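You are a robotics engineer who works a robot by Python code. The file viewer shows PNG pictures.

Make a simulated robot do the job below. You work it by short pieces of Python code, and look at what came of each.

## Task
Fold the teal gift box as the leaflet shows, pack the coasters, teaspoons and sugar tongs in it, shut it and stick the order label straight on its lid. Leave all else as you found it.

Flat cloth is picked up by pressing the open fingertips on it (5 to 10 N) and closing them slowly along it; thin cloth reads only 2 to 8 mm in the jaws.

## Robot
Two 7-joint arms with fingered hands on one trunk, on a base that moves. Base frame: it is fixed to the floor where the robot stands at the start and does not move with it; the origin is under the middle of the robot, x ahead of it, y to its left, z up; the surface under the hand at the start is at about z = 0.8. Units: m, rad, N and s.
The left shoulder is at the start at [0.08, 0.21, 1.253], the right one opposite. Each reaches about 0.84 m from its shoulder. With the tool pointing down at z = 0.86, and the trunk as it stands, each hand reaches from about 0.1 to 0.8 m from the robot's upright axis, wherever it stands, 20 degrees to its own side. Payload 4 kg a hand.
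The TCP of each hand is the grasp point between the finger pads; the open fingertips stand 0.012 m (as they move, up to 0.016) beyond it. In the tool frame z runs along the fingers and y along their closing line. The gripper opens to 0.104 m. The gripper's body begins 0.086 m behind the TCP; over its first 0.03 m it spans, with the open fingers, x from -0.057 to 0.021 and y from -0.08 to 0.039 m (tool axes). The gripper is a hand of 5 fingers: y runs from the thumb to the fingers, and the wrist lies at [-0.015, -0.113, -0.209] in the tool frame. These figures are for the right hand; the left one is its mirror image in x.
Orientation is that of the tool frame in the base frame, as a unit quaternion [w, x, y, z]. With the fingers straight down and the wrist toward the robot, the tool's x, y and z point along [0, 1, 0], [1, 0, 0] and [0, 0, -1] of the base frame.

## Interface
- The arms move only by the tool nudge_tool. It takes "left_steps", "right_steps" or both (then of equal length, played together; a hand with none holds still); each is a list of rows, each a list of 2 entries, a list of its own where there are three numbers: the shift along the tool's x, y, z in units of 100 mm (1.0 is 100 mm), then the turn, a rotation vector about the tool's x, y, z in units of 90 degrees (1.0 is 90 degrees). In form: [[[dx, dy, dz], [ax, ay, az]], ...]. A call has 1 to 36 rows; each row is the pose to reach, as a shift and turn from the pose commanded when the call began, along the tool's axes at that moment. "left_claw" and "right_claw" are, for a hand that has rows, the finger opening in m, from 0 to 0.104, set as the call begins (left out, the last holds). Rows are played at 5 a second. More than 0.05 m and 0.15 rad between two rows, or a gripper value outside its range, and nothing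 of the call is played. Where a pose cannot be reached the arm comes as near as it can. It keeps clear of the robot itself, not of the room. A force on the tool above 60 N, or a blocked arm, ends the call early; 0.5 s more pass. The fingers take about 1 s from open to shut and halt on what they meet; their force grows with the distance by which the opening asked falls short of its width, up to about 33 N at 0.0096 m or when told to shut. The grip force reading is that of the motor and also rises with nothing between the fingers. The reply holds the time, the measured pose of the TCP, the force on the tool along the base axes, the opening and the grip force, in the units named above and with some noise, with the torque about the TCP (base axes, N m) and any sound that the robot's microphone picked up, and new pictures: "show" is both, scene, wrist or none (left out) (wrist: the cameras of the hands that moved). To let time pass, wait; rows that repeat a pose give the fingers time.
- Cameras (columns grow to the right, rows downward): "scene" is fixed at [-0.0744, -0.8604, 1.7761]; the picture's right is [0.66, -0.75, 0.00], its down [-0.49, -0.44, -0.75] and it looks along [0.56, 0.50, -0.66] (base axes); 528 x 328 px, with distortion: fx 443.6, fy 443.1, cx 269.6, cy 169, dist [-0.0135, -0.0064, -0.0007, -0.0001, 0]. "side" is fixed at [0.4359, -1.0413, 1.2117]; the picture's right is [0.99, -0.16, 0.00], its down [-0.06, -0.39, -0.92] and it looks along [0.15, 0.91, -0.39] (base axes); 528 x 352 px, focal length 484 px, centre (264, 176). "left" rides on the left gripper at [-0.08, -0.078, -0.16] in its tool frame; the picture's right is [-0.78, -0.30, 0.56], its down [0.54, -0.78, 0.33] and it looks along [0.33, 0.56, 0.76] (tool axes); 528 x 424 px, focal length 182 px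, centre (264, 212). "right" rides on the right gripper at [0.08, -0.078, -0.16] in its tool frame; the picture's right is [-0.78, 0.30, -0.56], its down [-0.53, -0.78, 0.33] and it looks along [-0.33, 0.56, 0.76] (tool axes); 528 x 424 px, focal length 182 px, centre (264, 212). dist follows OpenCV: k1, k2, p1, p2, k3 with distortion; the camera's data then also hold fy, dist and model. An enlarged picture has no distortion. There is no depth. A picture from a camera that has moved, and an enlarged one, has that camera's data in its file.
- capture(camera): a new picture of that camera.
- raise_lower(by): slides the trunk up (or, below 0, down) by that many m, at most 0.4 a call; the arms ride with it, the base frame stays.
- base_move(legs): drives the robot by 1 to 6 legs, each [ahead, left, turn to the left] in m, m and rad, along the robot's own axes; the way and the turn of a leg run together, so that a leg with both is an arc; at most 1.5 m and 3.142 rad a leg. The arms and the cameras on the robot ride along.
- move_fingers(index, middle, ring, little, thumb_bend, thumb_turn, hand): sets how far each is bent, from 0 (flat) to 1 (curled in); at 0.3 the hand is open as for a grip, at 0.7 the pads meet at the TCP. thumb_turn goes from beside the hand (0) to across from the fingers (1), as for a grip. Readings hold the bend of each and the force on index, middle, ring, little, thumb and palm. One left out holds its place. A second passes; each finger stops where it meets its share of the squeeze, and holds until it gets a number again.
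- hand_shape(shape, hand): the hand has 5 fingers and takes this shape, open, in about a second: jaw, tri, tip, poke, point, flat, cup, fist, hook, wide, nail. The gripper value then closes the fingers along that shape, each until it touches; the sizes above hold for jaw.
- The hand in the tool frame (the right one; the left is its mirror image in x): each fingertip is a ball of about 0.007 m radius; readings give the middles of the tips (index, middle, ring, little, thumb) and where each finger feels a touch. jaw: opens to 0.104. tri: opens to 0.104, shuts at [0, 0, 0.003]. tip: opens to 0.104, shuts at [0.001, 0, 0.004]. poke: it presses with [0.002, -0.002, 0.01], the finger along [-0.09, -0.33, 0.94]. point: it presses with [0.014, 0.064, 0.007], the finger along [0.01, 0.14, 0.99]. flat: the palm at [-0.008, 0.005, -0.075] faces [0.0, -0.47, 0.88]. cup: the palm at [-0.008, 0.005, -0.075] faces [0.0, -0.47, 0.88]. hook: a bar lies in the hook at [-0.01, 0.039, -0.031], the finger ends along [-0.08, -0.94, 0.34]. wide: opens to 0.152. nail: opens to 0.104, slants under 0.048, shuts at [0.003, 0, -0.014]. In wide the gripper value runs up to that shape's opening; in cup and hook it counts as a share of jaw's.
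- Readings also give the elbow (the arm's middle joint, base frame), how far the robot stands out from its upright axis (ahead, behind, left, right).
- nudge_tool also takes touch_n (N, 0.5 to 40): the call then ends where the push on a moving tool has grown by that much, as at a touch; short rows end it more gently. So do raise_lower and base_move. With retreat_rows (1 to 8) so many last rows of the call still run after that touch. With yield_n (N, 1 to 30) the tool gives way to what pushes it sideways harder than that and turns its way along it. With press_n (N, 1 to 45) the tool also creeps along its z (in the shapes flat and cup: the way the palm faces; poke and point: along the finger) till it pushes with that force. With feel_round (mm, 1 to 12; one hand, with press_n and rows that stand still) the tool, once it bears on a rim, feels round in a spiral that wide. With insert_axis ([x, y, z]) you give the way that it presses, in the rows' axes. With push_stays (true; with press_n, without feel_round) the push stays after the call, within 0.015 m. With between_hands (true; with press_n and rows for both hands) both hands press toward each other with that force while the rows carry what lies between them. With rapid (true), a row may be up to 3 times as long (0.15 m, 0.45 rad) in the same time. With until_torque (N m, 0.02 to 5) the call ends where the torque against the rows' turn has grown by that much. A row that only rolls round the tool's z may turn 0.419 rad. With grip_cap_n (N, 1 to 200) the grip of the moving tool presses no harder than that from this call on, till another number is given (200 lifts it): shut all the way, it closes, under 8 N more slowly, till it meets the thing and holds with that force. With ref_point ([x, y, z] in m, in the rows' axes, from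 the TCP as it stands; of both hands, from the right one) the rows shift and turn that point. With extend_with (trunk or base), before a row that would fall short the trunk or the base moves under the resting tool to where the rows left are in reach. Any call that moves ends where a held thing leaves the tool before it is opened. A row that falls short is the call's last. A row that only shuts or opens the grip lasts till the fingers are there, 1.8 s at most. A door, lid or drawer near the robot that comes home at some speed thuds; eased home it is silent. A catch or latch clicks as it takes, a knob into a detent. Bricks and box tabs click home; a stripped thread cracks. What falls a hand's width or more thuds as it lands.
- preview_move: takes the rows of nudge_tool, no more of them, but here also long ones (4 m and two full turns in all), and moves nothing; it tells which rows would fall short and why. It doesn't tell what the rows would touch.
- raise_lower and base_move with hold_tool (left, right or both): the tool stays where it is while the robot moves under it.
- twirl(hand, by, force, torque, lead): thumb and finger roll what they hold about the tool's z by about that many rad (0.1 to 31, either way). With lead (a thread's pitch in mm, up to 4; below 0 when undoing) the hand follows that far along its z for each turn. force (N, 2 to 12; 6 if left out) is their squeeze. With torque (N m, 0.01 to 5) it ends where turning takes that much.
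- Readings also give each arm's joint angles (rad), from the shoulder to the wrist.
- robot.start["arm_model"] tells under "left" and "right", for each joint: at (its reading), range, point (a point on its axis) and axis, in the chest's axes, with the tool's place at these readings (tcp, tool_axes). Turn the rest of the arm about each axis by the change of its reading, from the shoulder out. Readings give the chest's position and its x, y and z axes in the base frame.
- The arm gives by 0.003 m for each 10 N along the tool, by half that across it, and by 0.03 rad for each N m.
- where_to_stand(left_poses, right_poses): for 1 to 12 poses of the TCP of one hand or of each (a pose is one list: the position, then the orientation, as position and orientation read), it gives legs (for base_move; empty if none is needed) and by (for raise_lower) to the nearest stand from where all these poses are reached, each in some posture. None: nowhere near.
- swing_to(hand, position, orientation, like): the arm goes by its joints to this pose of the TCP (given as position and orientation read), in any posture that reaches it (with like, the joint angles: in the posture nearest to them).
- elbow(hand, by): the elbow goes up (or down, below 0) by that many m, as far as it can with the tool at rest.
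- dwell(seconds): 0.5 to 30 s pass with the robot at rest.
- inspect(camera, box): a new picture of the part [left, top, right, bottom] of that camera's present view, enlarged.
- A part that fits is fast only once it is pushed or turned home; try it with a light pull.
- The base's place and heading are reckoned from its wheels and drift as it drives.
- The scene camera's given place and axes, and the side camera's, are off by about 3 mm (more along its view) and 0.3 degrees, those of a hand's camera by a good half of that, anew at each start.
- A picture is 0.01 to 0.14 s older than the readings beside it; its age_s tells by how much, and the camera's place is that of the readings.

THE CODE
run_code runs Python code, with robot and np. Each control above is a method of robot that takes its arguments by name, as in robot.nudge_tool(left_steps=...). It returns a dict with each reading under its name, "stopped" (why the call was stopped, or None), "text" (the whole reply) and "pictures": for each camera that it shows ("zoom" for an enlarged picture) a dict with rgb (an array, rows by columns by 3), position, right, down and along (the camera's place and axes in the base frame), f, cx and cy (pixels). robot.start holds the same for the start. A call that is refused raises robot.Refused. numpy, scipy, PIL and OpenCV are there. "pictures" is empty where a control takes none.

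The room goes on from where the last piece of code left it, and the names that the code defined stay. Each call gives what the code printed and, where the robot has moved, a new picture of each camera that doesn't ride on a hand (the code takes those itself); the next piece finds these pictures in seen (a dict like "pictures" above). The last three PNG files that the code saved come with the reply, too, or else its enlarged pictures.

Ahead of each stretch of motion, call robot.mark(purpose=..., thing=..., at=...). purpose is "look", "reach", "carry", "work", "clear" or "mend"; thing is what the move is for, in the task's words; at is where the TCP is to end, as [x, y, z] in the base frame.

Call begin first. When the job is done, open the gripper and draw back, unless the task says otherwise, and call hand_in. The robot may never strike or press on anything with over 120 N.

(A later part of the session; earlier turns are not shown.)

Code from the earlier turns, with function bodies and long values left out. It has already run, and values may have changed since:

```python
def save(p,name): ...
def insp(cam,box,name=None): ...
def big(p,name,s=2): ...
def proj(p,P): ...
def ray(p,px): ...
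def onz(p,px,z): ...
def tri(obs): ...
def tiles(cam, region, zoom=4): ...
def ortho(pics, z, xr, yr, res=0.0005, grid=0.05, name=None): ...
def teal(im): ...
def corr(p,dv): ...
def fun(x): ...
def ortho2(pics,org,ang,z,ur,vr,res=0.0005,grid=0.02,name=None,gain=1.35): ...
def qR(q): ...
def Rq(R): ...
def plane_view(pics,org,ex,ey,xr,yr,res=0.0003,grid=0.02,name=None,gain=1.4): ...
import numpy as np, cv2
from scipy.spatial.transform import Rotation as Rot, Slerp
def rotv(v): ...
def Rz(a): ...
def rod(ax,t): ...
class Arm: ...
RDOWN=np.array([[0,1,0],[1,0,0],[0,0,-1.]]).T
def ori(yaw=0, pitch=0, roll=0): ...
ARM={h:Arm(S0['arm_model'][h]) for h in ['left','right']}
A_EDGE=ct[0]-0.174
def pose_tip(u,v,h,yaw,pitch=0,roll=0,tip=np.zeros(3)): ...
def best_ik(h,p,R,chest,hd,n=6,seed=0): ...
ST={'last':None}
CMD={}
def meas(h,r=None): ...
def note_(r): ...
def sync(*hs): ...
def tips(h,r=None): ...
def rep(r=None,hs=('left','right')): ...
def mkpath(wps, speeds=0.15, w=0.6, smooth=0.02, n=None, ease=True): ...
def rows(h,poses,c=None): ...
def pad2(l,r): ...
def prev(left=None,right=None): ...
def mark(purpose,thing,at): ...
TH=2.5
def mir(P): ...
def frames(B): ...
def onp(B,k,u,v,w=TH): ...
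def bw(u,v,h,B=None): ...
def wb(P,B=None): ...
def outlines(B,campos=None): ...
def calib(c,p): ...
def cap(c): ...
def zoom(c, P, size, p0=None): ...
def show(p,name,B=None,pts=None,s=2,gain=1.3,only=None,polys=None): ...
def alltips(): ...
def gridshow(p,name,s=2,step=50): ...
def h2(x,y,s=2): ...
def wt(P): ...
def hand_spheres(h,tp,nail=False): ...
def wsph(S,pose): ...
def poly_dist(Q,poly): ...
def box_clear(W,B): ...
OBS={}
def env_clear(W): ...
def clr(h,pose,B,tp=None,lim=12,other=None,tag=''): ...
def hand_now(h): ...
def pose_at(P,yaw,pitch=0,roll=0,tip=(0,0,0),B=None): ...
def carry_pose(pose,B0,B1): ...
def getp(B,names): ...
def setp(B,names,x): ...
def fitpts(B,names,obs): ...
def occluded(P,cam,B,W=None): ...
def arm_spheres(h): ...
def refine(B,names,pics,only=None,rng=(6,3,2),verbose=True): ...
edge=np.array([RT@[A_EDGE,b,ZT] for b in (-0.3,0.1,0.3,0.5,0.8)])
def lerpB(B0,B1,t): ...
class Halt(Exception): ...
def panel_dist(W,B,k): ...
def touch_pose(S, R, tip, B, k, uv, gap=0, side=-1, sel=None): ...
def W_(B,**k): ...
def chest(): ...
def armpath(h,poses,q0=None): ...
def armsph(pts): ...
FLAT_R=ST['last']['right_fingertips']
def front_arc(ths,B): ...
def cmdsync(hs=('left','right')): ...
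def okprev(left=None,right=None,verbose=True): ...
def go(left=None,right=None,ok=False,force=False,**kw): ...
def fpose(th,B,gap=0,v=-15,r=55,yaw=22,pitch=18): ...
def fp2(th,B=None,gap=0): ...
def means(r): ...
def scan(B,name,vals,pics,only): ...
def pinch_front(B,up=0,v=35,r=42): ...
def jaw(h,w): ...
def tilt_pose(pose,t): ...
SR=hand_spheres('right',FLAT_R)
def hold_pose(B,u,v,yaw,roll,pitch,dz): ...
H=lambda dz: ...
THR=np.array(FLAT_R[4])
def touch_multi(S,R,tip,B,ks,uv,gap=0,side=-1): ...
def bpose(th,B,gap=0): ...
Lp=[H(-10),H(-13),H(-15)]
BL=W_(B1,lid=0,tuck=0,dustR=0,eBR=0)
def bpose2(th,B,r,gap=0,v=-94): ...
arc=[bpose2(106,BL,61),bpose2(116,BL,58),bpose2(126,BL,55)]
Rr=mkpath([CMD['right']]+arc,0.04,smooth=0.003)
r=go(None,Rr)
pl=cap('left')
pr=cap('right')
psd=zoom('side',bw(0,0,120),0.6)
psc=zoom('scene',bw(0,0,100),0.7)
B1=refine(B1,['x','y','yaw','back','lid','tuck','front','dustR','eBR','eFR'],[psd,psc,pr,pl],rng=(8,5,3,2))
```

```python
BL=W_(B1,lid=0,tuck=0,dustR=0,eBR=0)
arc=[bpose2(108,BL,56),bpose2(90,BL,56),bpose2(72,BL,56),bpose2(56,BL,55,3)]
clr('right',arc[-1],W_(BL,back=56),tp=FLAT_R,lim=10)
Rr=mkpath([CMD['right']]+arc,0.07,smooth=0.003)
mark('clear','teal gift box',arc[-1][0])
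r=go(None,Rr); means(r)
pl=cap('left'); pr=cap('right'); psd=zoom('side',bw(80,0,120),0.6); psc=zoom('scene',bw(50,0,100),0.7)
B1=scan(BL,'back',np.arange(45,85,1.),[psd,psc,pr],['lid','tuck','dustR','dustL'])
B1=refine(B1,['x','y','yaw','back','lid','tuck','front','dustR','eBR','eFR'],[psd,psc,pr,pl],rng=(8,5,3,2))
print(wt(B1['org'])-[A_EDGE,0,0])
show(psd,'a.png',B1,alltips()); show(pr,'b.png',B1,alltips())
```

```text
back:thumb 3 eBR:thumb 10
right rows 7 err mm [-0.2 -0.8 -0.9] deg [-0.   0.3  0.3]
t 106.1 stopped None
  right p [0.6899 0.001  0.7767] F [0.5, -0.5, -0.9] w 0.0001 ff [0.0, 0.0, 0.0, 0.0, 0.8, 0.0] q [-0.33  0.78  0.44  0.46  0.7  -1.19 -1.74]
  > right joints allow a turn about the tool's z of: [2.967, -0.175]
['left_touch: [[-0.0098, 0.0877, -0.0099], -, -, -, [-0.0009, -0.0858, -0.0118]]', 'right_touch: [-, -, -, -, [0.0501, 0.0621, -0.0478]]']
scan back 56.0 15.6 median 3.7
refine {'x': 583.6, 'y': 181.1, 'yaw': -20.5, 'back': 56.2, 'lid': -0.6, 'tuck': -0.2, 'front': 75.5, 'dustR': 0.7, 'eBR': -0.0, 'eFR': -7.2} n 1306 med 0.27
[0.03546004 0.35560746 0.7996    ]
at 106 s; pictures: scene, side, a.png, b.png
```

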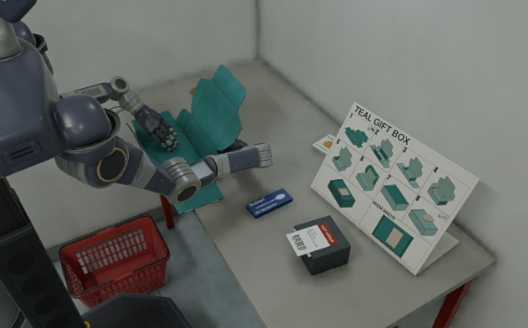

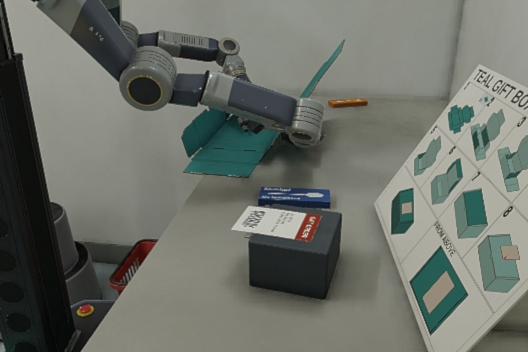

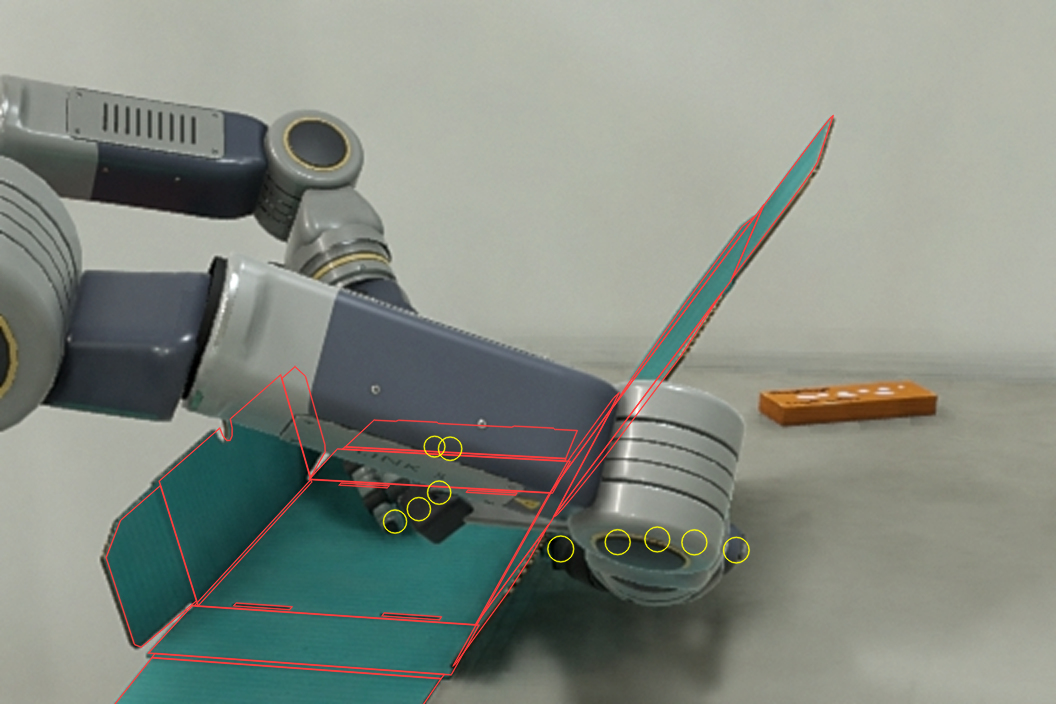

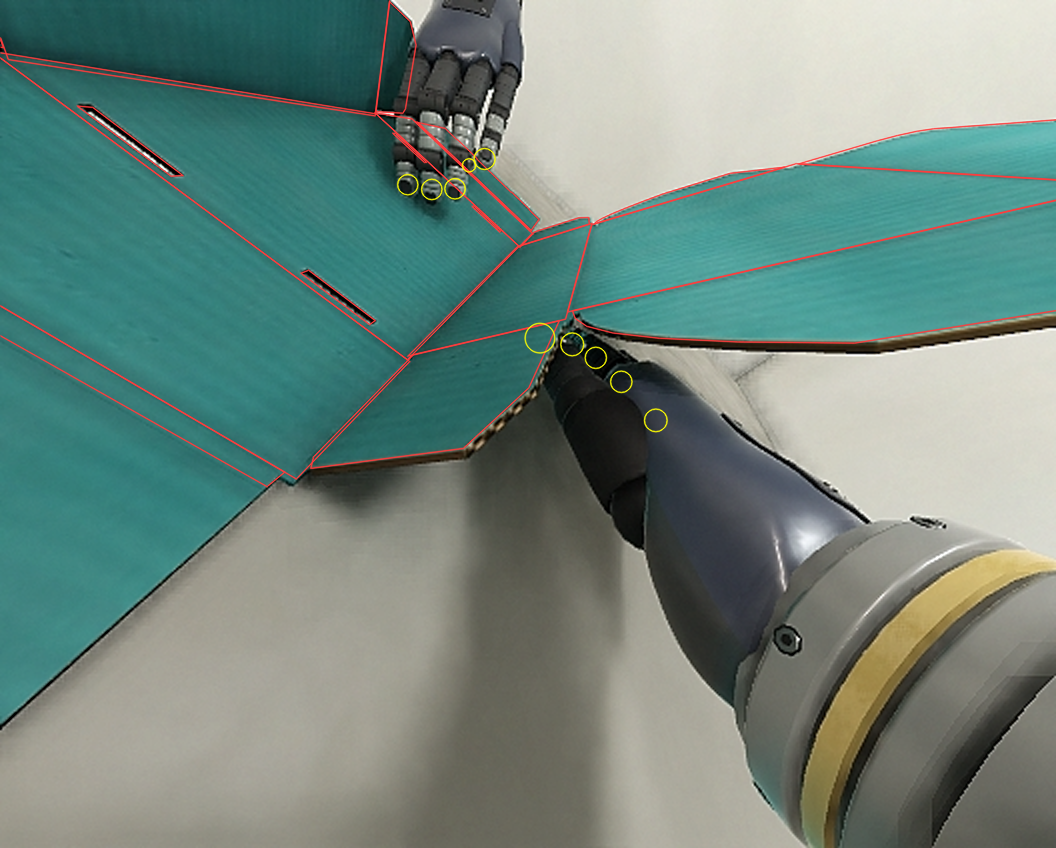

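```python
BX=W_(B1,lid=0,tuck=0,dustR=0,eBR=0,eFL=-7,eFR=-7)
FB={0:([0,0.16,0.3,0.41,0.7,1.0],[(12.7,94,-20.5),(6,82,-14),(6,58.4,3),(5.7,44.4,3.5),(6,7,4),(6,-8,-35)]),
    1:([0,0.05,0.16,0.3,0.41,0.7,1.0],[(-10.8,106,-19),(-11,100.7,-13),(-11,83,-12.6),(-10.6,59,4),(-11,43.8,3.9),(-11,7,4),(-11,-8,-35)]),
    2:([0,0.16,0.3,0.41,0.7,1.0],[(-33,97.6,-23.7),(-27.5,82,-15),(-28,60,0),(-27,45,0),(-27,8,0),(-27,-10,-38)]),
    3:([0,0.3,0.41,0.7,1.0],[(-55,76.5,-36),(-43.5,57,-19),(-42.6,46,-14),(-42,10,-12),(-42,-12,-45)]),
    4:([0,0.3,0.41,0.7],[(0,-83.5,-16),(0,-58.5,2.5),(0,-45.8,3),(0,-7.5,3)])}
def tips_for(h,b):
    o=np.array([[np.interp(b[i],FB[i][0],np.array(FB[i][1])[:,k]) for k in range(3)] for i in range(5)])/1000
    if h=='left': o[:,0]*=-1
    return o
def two_point(T_,I_,Tw,Iw,psi):
    a=(I_-T_); a/=np.linalg.norm(a); z=np.array([0,0,1.]); z=z-a*(a@z); z/=np.linalg.norm(z); Mt=np.array([a,z,np.cross(a,z)]).T
    b=(Iw-Tw); b/=np.linalg.norm(b); d=np.array([0,0,-1.]); d=d-b*(b@d); d/=np.linalg.norm(d); d=rotv(b*np.radians(psi))@d
    R=np.array([b,d,np.cross(b,d)]).T@Mt.T; return Tw-R@T_,R
def Wpose(B,th,bi,bt,e,r,vt,psi,gap=0,ut=None):
    tp=tips_for('left',[bi,0.85,0.85,0.85,bt]); Iw=onp(W_(B,back=th),'eBL',79.3+r,120+e,-8-gap); L=np.linalg.norm(tp[0]-tp[4])*1000; ib=wb(Iw,B)
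    if ut is None: ut=ib[0]-np.sqrt(L*L-(ib[1]-vt)**2-(ib[2]-10)**2)
    return two_point(tp[4],tp[0],bw(ut,vt,10,B),Iw,psi),tp,ut
for bi,bt in ((0.3,0.3),(0.3,0.15),(0.4,0.1)):
  for vt in (80,100):
    for psi in (-35,-50,-65):
        pose,tp,ut=Wpose(BX,88,bi,bt,22,52,vt,psi)
        clr('left',pose,W_(BX,back=88),tp=tp,lim=8,tag='%s %s vt%d psi%d ut%.0f wrist%s|'%(bi,bt,vt,psi,ut,np.round(wb(pose[0]+pose[1]@[0.015,-0.113,-0.209]))))
```

```text
0.3 0.3 vt80 psi-35 ut1 wrist[-167.  123.  144.]| eBL:index -7 base:thumb 1 table:thumb 3 front:wrist 6 eFL:wrist 8
0.3 0.3 vt80 psi-50 ut1 wrist[-177.  163.  107.]| eFL:wrist -16 eBL:index -7 base:thumb 1 table:thumb 3 front:wrist 5 sideL:little 7
0.3 0.3 vt80 psi-65 ut1 wrist[-178.  196.   62.]| eFL:wrist -34 eBL:index -7 sideL:little -5 table:little -2 base:thumb 1 stripL:palm 7 innerL:palm 8
0.3 0.3 vt100 psi-35 ut-10 wrist[-165.  177.  144.]| eBL:index -7 base:thumb 1 table:thumb 3
0.3 0.3 vt100 psi-50 ut-10 wrist[-166.  219.  107.]| eBL:index -7 eFL:wrist -5 base:thumb 1 table:thumb 3 sideL:little 7
0.3 0.3 vt100 psi-65 ut-10 wrist[-161.  250.   62.]| eFL:wrist -10 eBL:index -7 sideL:little -5 table:little -2 base:thumb 1 innerL:palm 7 stripL:little 7
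0.3 0.15 vt80 psi-35 ut-15 wrist[-170.  134.  137.]| eBL:index -7 base:thumb 1 table:thumb 3 eFL:wrist 4 front:wrist 4
0.3 0.15 vt80 psi-50 ut-15 wrist[-177.  171.  102.]| eFL:wrist -20 eBL:index -7 base:thumb 1 table:thumb 3 sideL:little 6
0.3 0.15 vt80 psi-65 ut-15 wrist[-177.  200.   59.]| eFL:wrist -34 eBL:index -7 sideL:little -6 table:little -3 base:thumb 1 stripL:palm 5 innerL:palm 6
0.3 0.15 vt100 psi-35 ut-25 wrist[-167.  181.  137.]| eBL:index -7 base:thumb 1 table:thumb 3 eFL:wrist 6
0.3 0.15 vt100 psi-50 ut-25 wrist[-167.  219.  102.]| eFL:wrist -9 eBL:index -7 base:thumb 1 table:thumb 3 sideL:little 6
0.3 0.15 vt100 psi-65 ut-25 wrist[-162.  247.   59.]| eFL:wrist -13 eBL:index -7 sideL:little -6 table:little -3 base:thumb 1 innerL:palm 5 stripL:little 6
0.4 0.1 vt80 psi-35 ut-5 wrist[-163.  123.  130.]| eBL:index -8 front:wrist -2 eFL:wrist -1 base:thumb 1 table:thumb 3 dustL:index 8
0.4 0.1 vt80 psi-50 ut-5 wrist[-172.  159.   96.]| eFL:wrist -25 eBL:index -8 front:wrist -0 base:thumb 1 table:thumb 3
0.4 0.1 vt80 psi-65 ut-5 wrist[-172.  188.   54.]| eFL:wrist -39 eBL:index -7 sideL:little -3 table:little -1 base:thumb 1 stripL:palm 7 innerL:palm 7
0.4 0.1 vt100 psi-35 ut-16 wrist[-162.  173.  130.]| eBL:index -7 base:thumb 1 eFL:wrist 2 table:thumb 3
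0.4 0.1 vt100 psi-50 ut-16 wrist[-163.  210.   96.]| eFL:wrist -13 eBL:index -8 base:thumb 1 table:thumb 3
0.4 0.1 vt100 psi-65 ut-16 wrist[-157.  239.   54.]| eFL:wrist -18 eBL:index -8 sideL:little -3 table:little -1 base:thumb 1 innerL:palm 6 stripL:palm 6
at 106 s; pictures: none, as the robot has not moved
```

```python
rep()
print(ST['last']['text'])
ps=zoom('scene',bw(80,0,30),0.8); show(ps,'a.png',BX)
pd=zoom('side',bw(60,0,30),0.7); show(pd,'b.png',BX)
show(cap('scene'),'c.png')
```

```text
t 106.1 stopped None
  left p [0.6243 0.2773 0.7972] F [-3.2, -1.3, 28.7] w 0.1519 ff [15.6, 0.0, 0.0, 0.1, 13.1, 0.1] q [-1.6  -0.68  1.66  1.26  1.55 -1.26 -2.28]
  right p [0.6899 0.001  0.7767] F [0.5, -0.5, -0.9] w 0.0001 ff [0.0, 0.0, 0.0, 0.0, 0.8, 0.0] q [-0.33  0.78  0.44  0.46  0.7  -1.19 -1.74]
  > right joints allow a turn about the tool's z of: [2.967, -0.175]
time: 106.1
left_position: [0.6243, 0.2773, 0.7972]
left_orientation: [0.052, 0.958, -0.119, 0.254]
left_ft_force: [-3.2, -1.3, 28.7]
left_moment: [-0.17, 0.32, -0.37]
left_grip_width: 0.1519
left_grip_force: 0.0
left_shape: wide
left_bend: [0.14, 0.16, 0.13, 0.0, 0.0, 1.0]
left_finger forces: [15.6, 0.0, 0.0, 0.1, 13.1, 0.1]
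left_fingertips: [[-0.0059, 0.0812, -0.0141], [0.0112, 0.083, -0.0142], [0.0269, 0.0821, -0.017], [0.045, 0.0767, -0.0362], [0.0019, -0.0855, -0.0169]]
left_touch: [[-0.0098, 0.0877, -0.0099], -, -, -, [-0.0009, -0.0858, -0.0118]]
left_joint angles: [-1.604, -0.679, 1.663, 1.262, 1.548, -1.264, -2.276]
left_elbow: [0.2678, 0.4128, 1.0183]
right_position: [0.6899, 0.001, 0.7767]
right_orientation: [0.018, 0.133, 0.979, 0.152]
right_ft_force: [0.5, -0.5, -0.9]
right_moment: [-0.04, 0.06, -0.02]
right_grip_width: 0.0001
right_grip_force: 0.1
right_shape: flat
right_bend: [0.0, 0.0, 0.0, 0.0, 0.32, 0.0]
right_finger forces: [0.0, 0.0, 0.0, 0.0, 0.8, 0.0]
right_fingertips: [[0.0106, 0.0962, -0.0239], [-0.0112, 0.1065, -0.0194], [-0.032, 0.0983, -0.0242], [-0.0549, 0.0765, -0.0358], [0.0395, 0.0559, -0.0472]]
right_touch: [-, -, -, -, [0.0501, 0.0621, -0.0478]]
right_joint angles: [-0.332, 0.785, 0.436, 0.464, 0.702, -1.192, -1.742]
right_elbow: [0.3684, -0.1468, 1.0278]
right joints allow a turn about the tool's z of: [2.967, -0.175]
trunk travel left (down, up): [-0.628, 0.212]
robot x, y, heading: [0.1354, 0.0348, -0.171]
stands out: [0.622, 0.27, 0.514, 0.293]
chest position: [0.1334, 0.0315, 1.254]
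chest axes: [[0.9847, -0.1743, 0.0005], [0.1743, 0.9847, 0.0009], [-0.0006, -0.0008, 1.0]]
at 106 s; pictures: a.png, b.png, c.png
```

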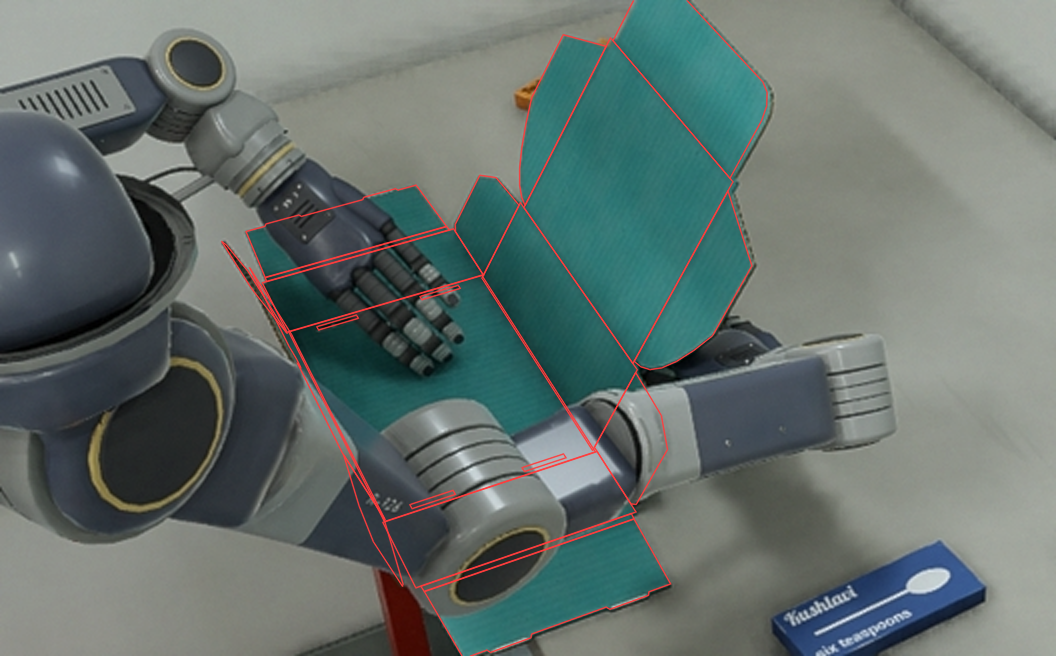

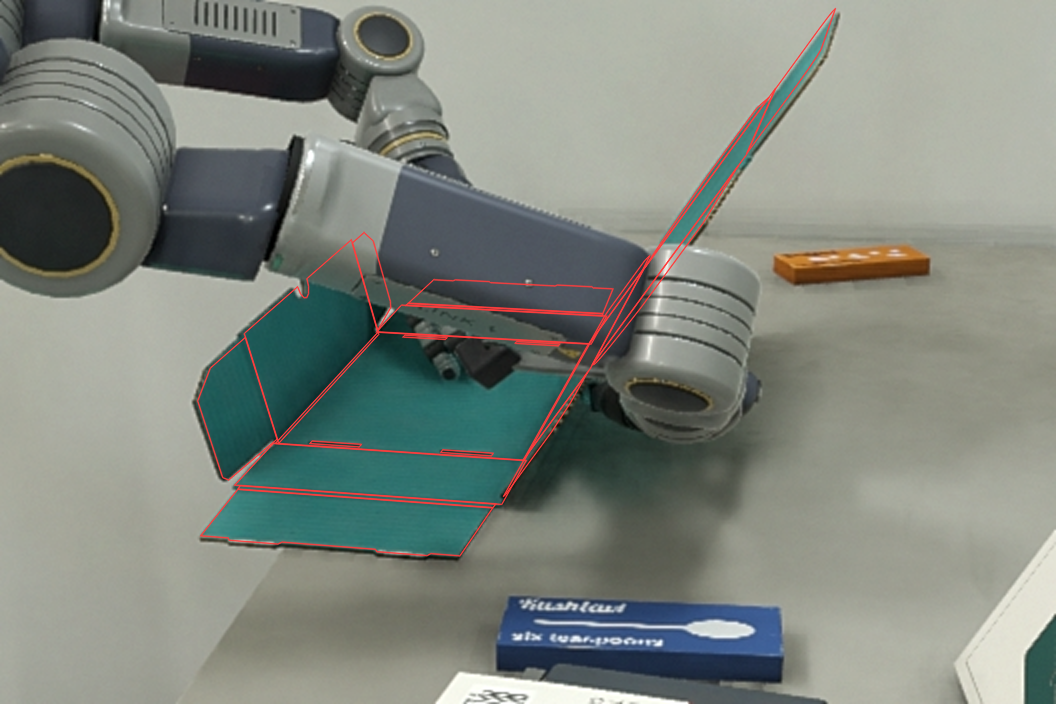

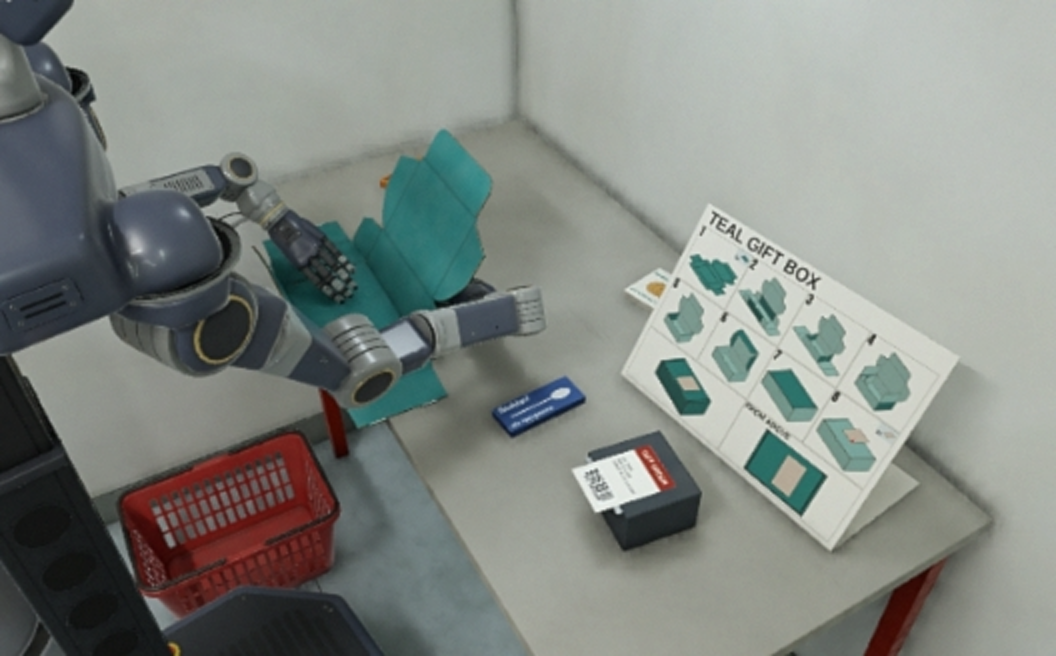

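```python
cmdsync()
def eul(R,B=None):
    B=B or BX; M=Rz(-np.radians(B['yaw']))@R@RDOWN.T; y,p,r=Rot.from_matrix(M).as_euler('ZYX',degrees=True); return np.round([y,-p,r],1)
print('R tips',np.round(wb(tips('right'))),eul(CMD['right'][1])); print('L tips',np.round(wb(tips('left'))),eul(CMD['left'][1]))
print('FLAT_R',np.round(np.array(FLAT_R)*1000)); print('edge in box',np.round(wb(np.array(edge))))
print({k:v for k,v in OBS.items()}); print(ARM['left'].rng.round(2)); print(ARM['right'].rng.round(2))
print([ (FB[i][0],np.round(FB[i][1]).tolist()) for i in (0,1,4)])
REF=(np.array(FLAT_R[0])+np.array(FLAT_R[1]))/2
tab=[(0,48,96,17,-8),(12,66,96,15,-10),(30,60,94,14,-14),(50,52,92,14,-18),(70,43,90,13,-20),(90,35,90,12,-22),(115,28,90,10,-22),(140,23,90,8,-21),(160,20,90,8,-19),(177,18,90,8,-18)]
EP=[]
for al,th,yw,pt,rl in tab:
    Bk=W_(BX,back=th,eBR=al); R=ori(BX['yaw']+yw,pt,rl)
    pose,f,L=touch_pose(SR,R,REF,Bk,'eBR',(79.3+42,-120-53),0)
    EP.append(pose); print(al,th,f,L-[79.3,-120],np.round(wb(pose[0]+R@REF)),end=' '); clr('right',pose,Bk,FLAT_R,lim=15,other=np.vstack([hand_now('left')]))
print([ (round(e,4),np.round(q,2).tolist()) for q,e,_ in armpath('right',EP)][::3])
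# lid hold, left
for th,pt,r in [(34,0,275),(50,-10,270),(70,-15,255),(90,0,240),(90,10,240)]:
    P=onp(W_(BX,back=th),'tuck',79.3+r,10,TH/2); pose=(P,ori(BX['yaw'],pt,0))
    t=robot.preview_move(left_steps=rows('left',[pose]))['text']; print(th,pt,[l for l in t.split('\n') if 'fingertips' not in l])
```

```text
R tips [[145. -48.  29.]
 [166. -35.  28.]
 [187. -43.  30.]
 [212. -65.  34.]
 [120. -96.  39.]] [94.8 17.7  0. ]
L tips [[  0.  23.  10.]
 [ 15.  23.  19.]
 [ 27.  25.  29.]
 [ 33.  32.  54.]
 [-11. 189.  10.]] [-83.3   1.5  30. ]
FLAT_R [[ 11.  94. -21.]
 [-11. 106. -19.]
 [-33.  98. -24.]
 [-55.  76. -36.]
 [ 40.  57. -48.]]
edge in box [[ -11. -656.    0.]
 [ -26. -257.    0.]
 [ -33.  -57.    0.]
 [ -41.  143.    0.]
 [ -52.  443.    0.]]
{'table': ([np.float64(0.46141158310245917), -0.52, 0.765], [1.1, 0.81, 0.7996]), 'holder': ([0.6, -0.315, 0.8], [0.755, -0.183, 0.877]), 'spoons': ([0.595, -0.07, 0.8], [0.735, -0.005, 0.817]), 'wall': ([-1, 0.81, 0], [2, 0.9, 3]), 'leaflet': ([0.8, -0.46, 0.8], [1.1, -0.02, 1.1]), 'tongs': ([0.7, 0.66, 0.8], [0.84, 0.76, 0.82])}
[[-1.87  1.87]
 [-1.15  2.16]
 [-2.57  2.57]
 [ 0.03  2.57]
 [-2.86  2.86]
 [-2.01  2.01]
 [-3.    3.  ]]
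[[-1.87  1.87]
 [-1.15  2.16]
 [-2.57  2.57]
 [ 0.03  2.57]
 [-2.86  2.86]
 [-2.01  2.01]
 [-3.    3.  ]]
[([0, 0.16, 0.3, 0.41, 0.7, 1.0], [[13.0, 94.0, -20.0], [6.0, 82.0, -14.0], [6.0, 58.0, 3.0], [6.0, 44.0, 4.0], [6.0, 7.0, 4.0], [6.0, -8.0, -35.0]]), ([0, 0.05, 0.16, 0.3, 0.41, 0.7, 1.0], [[-11.0, 106.0, -19.0], [-11.0, 101.0, -13.0], [-11.0, 83.0, -13.0], [-11.0, 59.0, 4.0], [-11.0, 44.0, 4.0], [-11.0, 7.0, 4.0], [-11.0, -8.0, -35.0]]), ([0, 0.3, 0.41, 0.7], [[0.0, -84.0, -16.0], [0.0, -58.0, 2.0], [0.0, -46.0, 3.0], [0.0, -8.0, 3.0]])]
0 48 index [ 45.7 -78. ] [ 127. -173.   15.]  eBR:index 0 table:index 6
12 66 index [ 47.7 -77. ] [ 104. -176.   36.]  eBR:index 0
30 60 index [ 42.7 -75. ] [  87. -173.   45.]  eBR:index 0
50 52 middle [ 51.7 -45. ] [  78. -161.   56.]  eBR:middle 0
70 43 middle [ 52.7 -47. ] [  79. -149.   63.]  eBR:middle 0
90 35 middle [ 52.7 -50. ] [  83. -134.   69.]  eBR:middle 0
115 28 middle [ 53.7 -54. ] [  91. -110.   69.]  eBR:middle 0
140 23 middle [ 53.7 -57. ] [101. -88.  58.]  eBR:middle 0
160 20 middle [ 53.7 -58. ] [109. -74.  42.]  eBR:middle 0
177 18 middle [ 53.7 -59. ] [116. -68.  25.]  eBR:middle 0 back:middle 3 lid:ring 7
[(np.float64(0.0), [-0.24, 0.45, 0.49, 0.95, 0.76, -1.41, -1.88]), (np.float64(0.0), [-0.48, 0.1, 0.46, 1.51, 0.82, -1.21, -1.62]), (np.float64(0.0), [-0.59, 0.16, 0.37, 1.54, 0.62, -1.07, -1.42]), (np.float64(0.0), [-0.59, 0.33, 0.36, 1.23, 0.57, -1.01, -1.43])]
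34 0 ['left hand would fall short: row 1 (row 1: joint 1 at its end (1 is at the shoulder); short by 0.251 m and 1.047 rad; another posture of the arm reaches the last pose; with extend_with the robot looks for a place from which the rows are in reach)']
50 -10 ['left hand would fall short: row 1 (row 1: joint 1 at its end (1 is at the shoulder); short by 0.227 m and 1.012 rad; another posture of the arm reaches the last pose; with extend_with the robot looks for a place from which the rows are in reach)']
70 -15 ['left hand would fall short: row 1 (row 1: joint 1 at its end (1 is at the shoulder); short by 0.177 m and 0.873 rad; another posture of the arm reaches the last pose; with extend_with the robot looks for a place from which the rows are in reach)']
90 0 ['left hand would fall short: row 1 (row 1: joint 1, 2 at its end (1 is at the shoulder); short by 0.054 m and 0.279 rad; another posture of the arm reaches the last pose; with extend_with the robot looks for a place from which the rows are in reach)']
90 10 ['left hand would fall short: row 1 (row 1: joint 1, 2 at its end (1 is at the shoulder); short by 0.019 m and 0.087 rad; another posture of the arm reaches the last pose; with extend_with the robot looks for a place from which the rows are in reach)']
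at 106 s; pictures: scene, side
```

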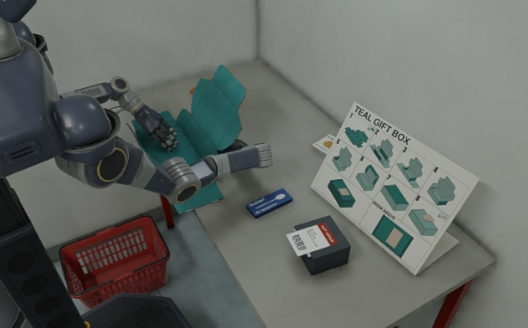

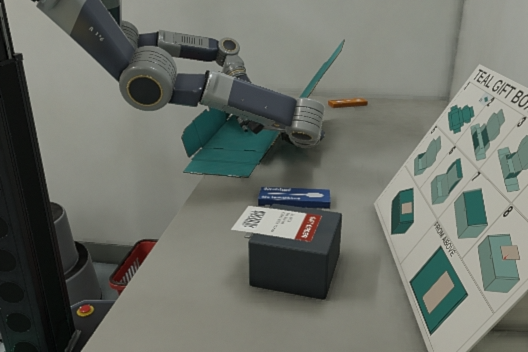

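```python
def eBpose(al,th,yw,pt,rl,r=40,e=53,gap=0,B=None):
    B=B or BX; return touch_pose(SR,ori(B['yaw']+yw,pt,rl),REF,W_(B,back=th,eBR=al),'eBR',(79.3+r,-120-e),gap)[0]
tab=[(0,54,96,17,-6,42),(12,66,96,15,-10,40),(30,60,94,14,-14,36),(50,52,92,14,-18,33),(70,43,90,13,-20,31),(90,35,90,12,-22,30),(115,28,90,10,-22,29),(140,23,90,8,-21,29),(160,20,90,8,-19,29),(174,18,90,8,-17,29)]
EP=[eBpose(*t[:5],r=t[5]) for t in tab]
p0,R0=CMD['right']; dv=bw(0,1,0)-bw(0,0,0); du=bw(1,0,0)-bw(0,0,0); dh=np.array([0,0,0.001])
W1=(p0-112*dv-2*du,R0)
for t,pose in zip(tab,EP): print(t[:2],np.round(wb(pose[0]+pose[1]@REF)),end=' '); clr('right',pose,W_(BX,back=t[1],eBR=t[0]),FLAT_R,lim=15)
clr('right',W1,BX,lim=20)
path=mkpath([CMD['right'],W1]+EP,[0.14,0.09]+[0.075]*(len(EP)-1),w=0.6,smooth=0.006)
print(len(path))
mark('work','back right ear of the gift box',EP[-1][0])
r=go(right=path+[path[-1]]*2)
print('L',r['left_ft_force'])
ps=zoom('scene',bw(70,-110,30),0.45); pd=zoom('side',bw(70,-110,30),0.4); pr=cap('right')
Bk=W_(BX,back=18,eBR=174)
show(ps,'a.png',Bk,alltips()); show(pd,'b.png',Bk,alltips()); show(pr,'c.png',Bk,tips('right'))
```

```text
(0, 54) [ 125. -173.   20.]  eBR:index 0 table:index 11
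(12, 66) [ 103. -176.   35.]  eBR:index 0
(30, 60) [  84. -173.   40.]  eBR:index 0
(50, 52) [  72. -161.   49.]  eBR:middle 0
(70, 43) [  71. -149.   56.]  eBR:middle 0
(90, 35) [  73. -134.   62.]  eBR:middle 0
(115, 28) [  80. -110.   62.]  eBR:middle 0
(140, 23) [ 89. -88.  53.]  eBR:middle 0
(160, 20) [ 97. -74.  38.]  eBR:middle 0
(174, 18) [102. -68.  25.]  eBR:middle 0 back:middle 6 lid:ring 12 table:index 15
 eBR:thumb 9
20
right rows 22 err mm [-1.4  1.3  2.3] deg [ 0.3 -0.5  0.2]
t 110.8 stopped None
  right p [ 0.6261 -0.0096  0.7936] F [-0.1, -1.2, 1.1] w 0.096 ff [0.0, 1.6, 0.0, 0.0, 0.1, 0.1] q [-0.56  0.28  0.28  1.29  0.59 -1.01 -1.39]
  > right joints allow a turn about the tool's z of: [0.698, -2.443]
L [-2.9, -1.3, 27.7]
at 111 s; pictures: scene, side, a.png, b.png, c.png
```

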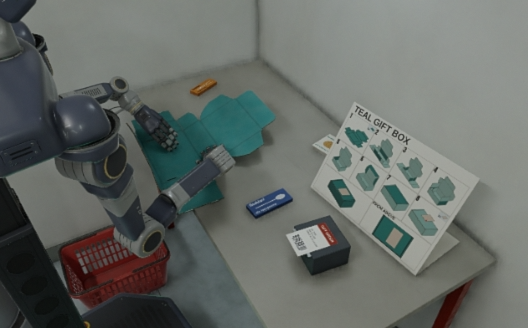

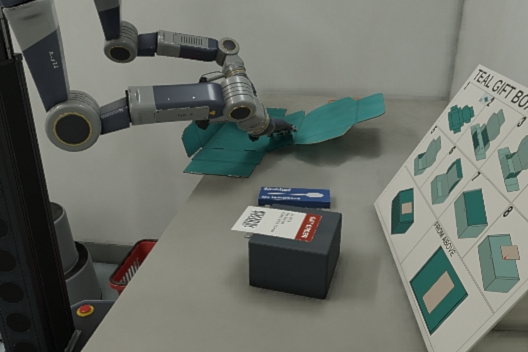

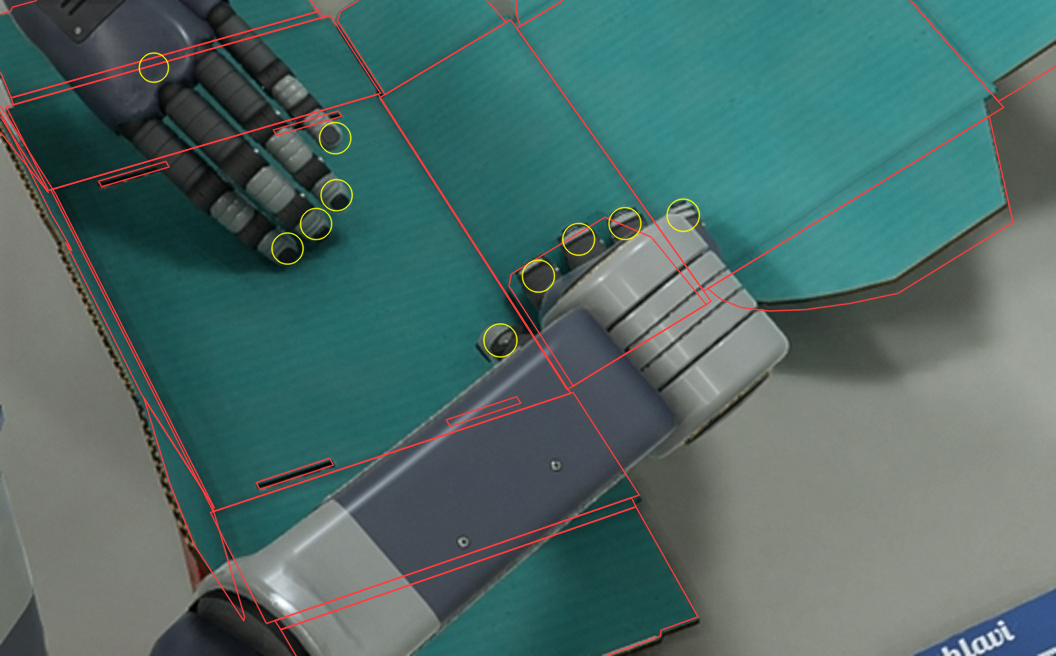

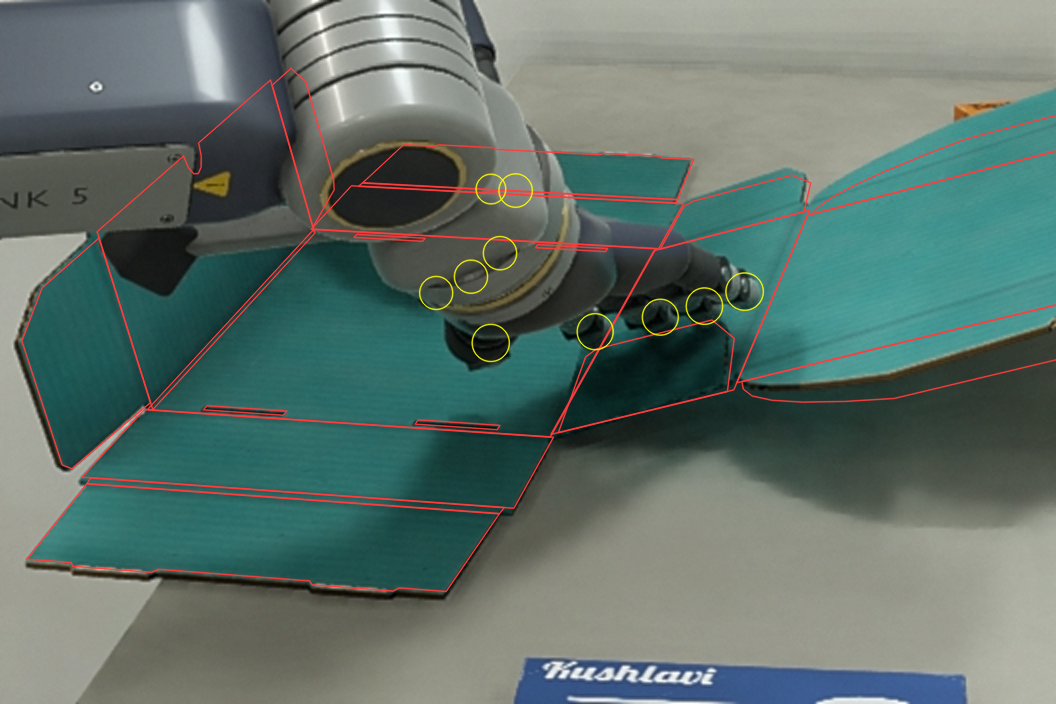

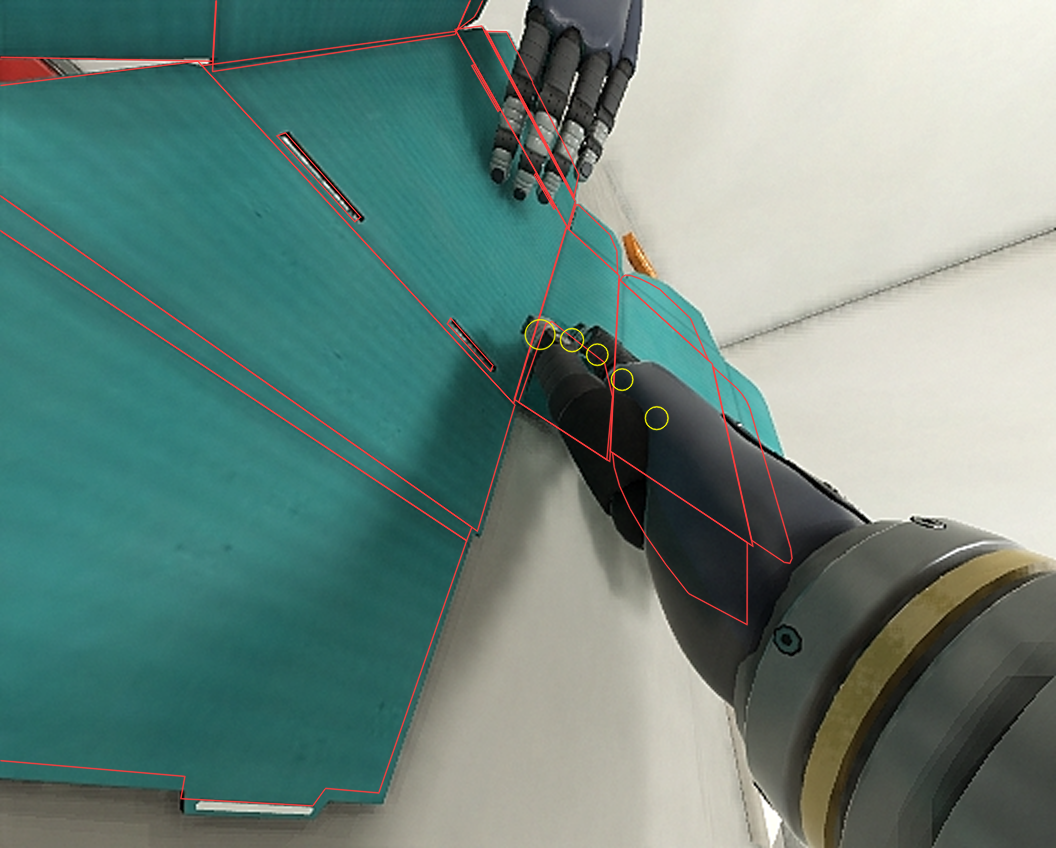

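```python
BX=refine(W_(BX,back=20,eBR=172),['x','y','yaw','back','front'],[ps,pd,pr],only=['base','front','sideR','innerR','lid','dustR','back'])
def mind(h,pose,B,S,skip=(),other=None):
    W=wsph(S,pose); o={**box_clear(W,B),**env_clear(W)}
    if other is not None: o['other']=(((np.linalg.norm(W[:,None,:3]-other[None,:,:3],axis=-1)-W[:,None,3]-other[None,:,3])*1000).min()-20,'')
    k=min((k for k in o if k not in skip),key=lambda k:o[k][0]); return o[k][0],k,o[k][1]
MID=np.array(FLAT_R[1])
def eFpose(al,th,yw,pt,rl,r=32,e=53,gap=0,B=None):
    B=B or BX; return touch_pose(SR,ori(B['yaw']+yw,pt,rl),MID,W_(B,front=th,eFR=al),'eFR',(-79.3-r,-120-e),gap)
LH=hand_now('left')
for al,th in [(-7,76),(12,100),(45,92),(90,76),(135,67),(172,64)]:
    print('--',al,th)
    for yw,pt,rl in [(60,10,30),(75,10,30),(90,10,30),(90,10,50),(105,10,30),(105,10,50),(120,10,30),(120,10,50),(120,0,20),(135,10,20)]:
        pose,f,L=eFpose(al,th,yw,pt,rl); Bk=W_(BX,front=th,eFR=al,back=34,eBR=92)
        d=mind('right',pose,Bk,SR,skip=('eFR',),other=LH); q,e,_=armpath('right',[pose]*3)[-1]
        print((yw,pt,rl),f,-L-[79.3,120],np.round(wb(pose[0]+pose[1]@MID)),'%.0f'%d[0],d[1:],round(e,3),np.round(ARM['right'].margin(q).min(),2))
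```

```text
refine {'x': 583.9, 'y': 180.9, 'yaw': -20.6, 'back': 21.9, 'front': 74.2} n 412 med 0.32
-- -7 76
(60, 10, 30) ring [26.7 77. ] [-118. -170.   25.] 11 ('innerR', 'little') 0.0 0.58
(75, 10, 30) ring [30.7 79. ] [-126. -168.   23.] 7 ('innerR', 'little') 0.0 0.76
(90, 10, 30) little [14.7 81. ] [-148. -166.   17.] 12 ('sideR', 'little') 0.0 0.47
(90, 10, 50) ring [22.7 80. ] [-141. -167.   19.] -3 ('innerR', 'palm') 0.0 0.18
(105, 10, 30) little [26.7 76. ] [-175. -162.   10.] 15 ('innerR', 'palm') 0.0 0.28
(105, 10, 50) little [ 4.7 77. ] [-174. -162.   11.] -9 ('innerR', 'palm') 0.0 0.06
(120, 10, 30) little [21.7 82. ] [-195. -160.    5.] 11 ('innerR', 'palm') 0.0 0.14
(120, 10, 50) little [-0.3 76. ] [-193. -160.    6.] -14 ('innerR', 'palm') 0.013 0.02
(120, 0, 20) little [47.7 82. ] [-195. -160.    5.] 39 ('innerR', 'palm') 0.0 0.22
(135, 10, 20) palm [39.7 90. ] [-239. -154.   -5.] 25 ('innerR', 'palm') 0.0 0.2
-- 12 100
(60, 10, 30) ring [26.7 73. ] [ -83. -176.   34.] 13 ('innerR', 'little') 0.0 0.66
(75, 10, 30) ring [27.7 69. ] [ -88. -177.   35.] 13 ('innerR', 'little') 0.0 0.61
(90, 10, 30) ring [37.7 77. ] [ -93. -178.   36.] 14 ('innerR', 'little') 0.0 0.27
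(90, 10, 50) ring [30.7 80. ] [ -95. -179.   36.] -1 ('innerR', 'little') 0.0 0.04
(105, 10, 30) little [28.7 78. ] [-117. -184.   40.] 19 ('stripR', 'little') 0.0 0.07
(105, 10, 50) little [15.7 79. ] [-117. -183.   40.] 3 ('stripR', 'little') 0.035 0.02
(120, 10, 30) little [53.7 79. ] [-136. -188.   44.] 22 ('sideR', 'little') 0.029 0.02
(120, 10, 50) little [36.7 77. ] [-144. -189.   45.] 14 ('sideR', 'little') 0.044 0.02
(120, 0, 20) little [56.7 72. ] [-126. -185.   42.] 33 ('sideR', 'little') 0.013 0.02
(135, 10, 20) little [62.7 63. ] [-137. -188.   44.] 30 ('sideR', 'little') 0.026 0.02
-- 45 92
(60, 10, 30) middle [31.7 53. ] [ -47. -163.   32.] 10 ('innerR', 'little') 0.0 0.8
(75, 10, 30) ring [24.7 76. ] [ -50. -167.   32.] 10 ('innerR', 'little') 0.0 0.54
(90, 10, 30) ring [24.7 74. ] [ -54. -171.   32.] 11 ('stripR', 'little') 0.0 0.23
(90, 10, 50) ring [17.7 70. ] [ -53. -170.   32.] -5 ('sideR', 'little') 0.0 0.03
(105, 10, 30) ring [24.7 70. ] [ -58. -174.   33.] 11 ('sideR', 'little') 0.0 0.05
(105, 10, 50) ring [22.7 77. ] [ -57. -174.   32.] -5 ('sideR', 'little') 0.022 0.02
(120, 10, 30) ring [34.7 78. ] [ -62. -179.   33.] 11 ('sideR', 'little') 0.013 0.02
(120, 10, 50) ring [24.7 77. ] [ -63. -179.   33.] -4 ('sideR', 'little') 0.025 0.02
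(120, 0, 20) ring [37.7 74. ] [ -61. -178.   33.] 20 ('sideR', 'ring') 0.006 0.02
(135, 10, 20) ring [42.7 76. ] [ -66. -183.   33.] 19 ('sideR', 'ring') 0.011 0.02
-- 90 76
(60, 10, 30) middle [31.7 53. ] [ -36. -128.   45.] 23 ('sideR', 'little') 0.0 0.82
(75, 10, 30) middle [31.7 53. ] [ -36. -128.   45.] 23 ('sideR', 'little') 0.0 0.57
(90, 10, 30) middle [31.7 53. ] [ -36. -128.   45.] 23 ('sideR', 'little') 0.0 0.28
(90, 10, 50) middle [31.7 53. ] [ -36. -128.   45.] 8 ('sideR', 'little') 0.0 0.09
(105, 10, 30) middle [31.7 53. ] [ -36. -128.   45.] 23 ('sideR', 'little') 0.0 0.11
(105, 10, 50) middle [31.7 53. ] [ -36. -128.   45.] 8 ('sideR', 'little') 0.0 0.02
(120, 10, 30) ring [18.7 73. ] [ -36. -133.   45.] 19 ('eBR', 'little') 0.0 0.05
(120, 10, 50) ring [12.7 67. ] [ -36. -132.   45.] 8 ('sideR', 'little') 0.183 0.02
(120, 0, 20) ring [23.7 75. ] [ -36. -132.   45.] 18 ('eBR', 'little') 0.0 0.06
(135, 10, 20) ring [22.7 73. ] [ -36. -139.   45.] 9 ('eBR', 'little') 0.0 0.09
-- 135 67
(60, 10, 30) index [50.7 39. ] [-46. -95.  50.] 18 ('front', 'thumb') 0.0 0.83
(75, 10, 30) index [50.7 36. ] [-49. -91.  49.] 23 ('front', 'index') 0.0 0.67
(90, 10, 30) middle [31.7 53. ] [-52. -88.  48.] 23 ('front', 'index') 0.0 0.38
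(90, 10, 50) middle [31.7 53. ] [-52. -88.  48.] 11 ('base', 'little') 0.0 0.18
(105, 10, 30) middle [31.7 53. ] [-52. -88.  48.] 15 ('eBR', 'little') 0.0 0.19
(105, 10, 50) middle [31.7 53. ] [-52. -88.  48.] 11 ('base', 'little') 0.0 0.09
(120, 10, 30) middle [31.7 53. ] [-52. -88.  48.] -3 ('eBR', 'little') 0.0 0.13
(120, 10, 50) middle [31.7 53. ] [-52. -88.  48.] -5 ('dustR', 'wrist') 0.213 0.02
(120, 0, 20) middle [31.7 53. ] [-52. -88.  48.] 12 ('eBR', 'little') 0.0 0.13
(135, 10, 20) middle [31.7 53. ] [-52. -88.  48.] -11 ('eBR', 'palm') 0.0 0.18
-- 172 64
(60, 10, 30) index [51.7 47. ] [-66. -71.  43.] 7 ('front', 'index') 0.0 0.86
(75, 10, 30) index [50.7 42. ] [-68. -70.  42.] 6 ('front', 'index') 0.0 0.77
(90, 10, 30) index [49.7 37. ] [-71. -70.  41.] 5 ('front', 'index') 0.0 0.46
(90, 10, 50) index [51.7 37. ] [-78. -69.  38.] 1 ('base', 'little') 0.0 0.27
(105, 10, 30) index [47.7 34. ] [-75. -69.  39.] 5 ('front', 'index') 0.0 0.26
(105, 10, 50) middle [31.7 53. ] [-79. -69.  37.] -0 ('base', 'little') 0.0 0.14
(120, 10, 30) middle [31.7 53. ] [-79. -69.  37.] 4 ('eBR', 'palm') 0.0 0.18
(120, 10, 50) middle [31.7 53. ] [-79. -69.  37.] -12 ('dustR', 'wrist') 0.177 0.02
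(120, 0, 20) index [45.7 32. ] [-77. -69.  38.] 4 ('front', 'index') 0.0 0.19
(135, 10, 20) middle [31.7 53. ] [-79. -69.  37.] -12 ('eBR', 'palm') 0.0 0.22
at 111 s; pictures: none, as the robot has not moved
```

```python
def tp_(P,yw,pt,rl,tip=None): return pose_at(P,yw,pt,rl,MID if tip is None else tip,BX)
F0=eFpose(-7,75,60,10,27,r=34,gap=9)[0]
wps=[CMD['right'],eBpose(135,25,88,9,-17,r=28,gap=5),eBpose(92,34,82,10,-8,r=22,gap=12),tp_((0,-195,60),70,10,10),tp_((-95,-222,42),62,10,22),tp_((-132,-200,30),60,10,26),F0]
path=mkpath(wps,[0.12,0.12,0.16,0.16,0.12,0.08],w=0.6,smooth=0.01)
Bk=W_(BX,back=34,eBR=95)
print(len(path),[ '%.0f %s'%mind('right',p,Bk,SR,other=LH)[:2] for p in path])
print(okprev(right=path))
```

```text
18 ['-8 eBR', '-8 eBR', '-8 eBR', '-7 eBR', '8 eBR', '25 eBR', '41 eBR', '51 sideR', '50 innerR', '45 innerR', '29 eFR', '18 eFR', '18 eFR', '15 eFR', '21 eFR', '13 eFR', '9 eFR', '9 eFR']
True
at 111 s; pictures: scene, side
```

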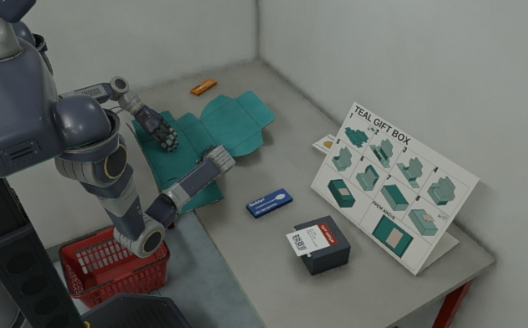

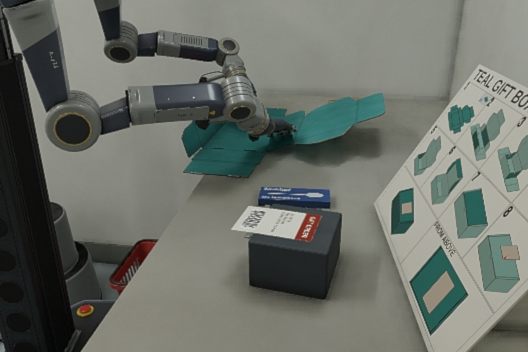

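```python
mark('reach','front right ear of the gift box',F0[0])
r=go(right=path)
ps=zoom('scene',bw(30,-110,30),0.55); pd=zoom('side',bw(30,-110,30),0.45); pr=cap('right'); pl=cap('left')
BX=W_(BX,back=34,eBR=92)
BX=scan(BX,'back',np.arange(20,50,1.),[ps,pd,pl],['lid','dustR','tuck','dustL'])
BX=scan(BX,'eBR',np.arange(60,125,2.),[ps,pd,pr,pl],['eBR'])
BX=refine(BX,['x','y','yaw','back','front','eBR','eFR'],[ps,pd,pr,pl],only=['base','front','sideR','innerR','lid','dustR','back','eBR','eFR'])
show(ps,'a.png',BX,alltips()); show(pd,'b.png',BX,alltips()); show(pr,'c.png',BX,tips('right'))
```

```text
right rows 18 err mm [ 0.1 -0.4 -0.6] deg [ 0.  -0.4 -0.1]
t 115.4 stopped None
  right p [0.3149 0.0169 0.7925] F [0.3, 0.6, -1.0] w 0.096 ff [0.0, 0.0, 0.0, 0.0, 0.1, 0.1] q [-0.43 -0.62 -0.02  1.88  0.97 -0.84 -0.82]
  > right joints allow a turn about the tool's z of: [0.873, -1.92]
scan back 28.0 12.8 median 6.3
scan eBR 90.0 20.3 median 13.2
refine {'x': 583.8, 'y': 179.9, 'yaw': -20.6, 'back': 27.5, 'front': 73.9, 'eBR': 93.0, 'eFR': -6.3} n 1113 med 0.3
at 115 s; pictures: scene, side, a.png, b.png, c.png
```

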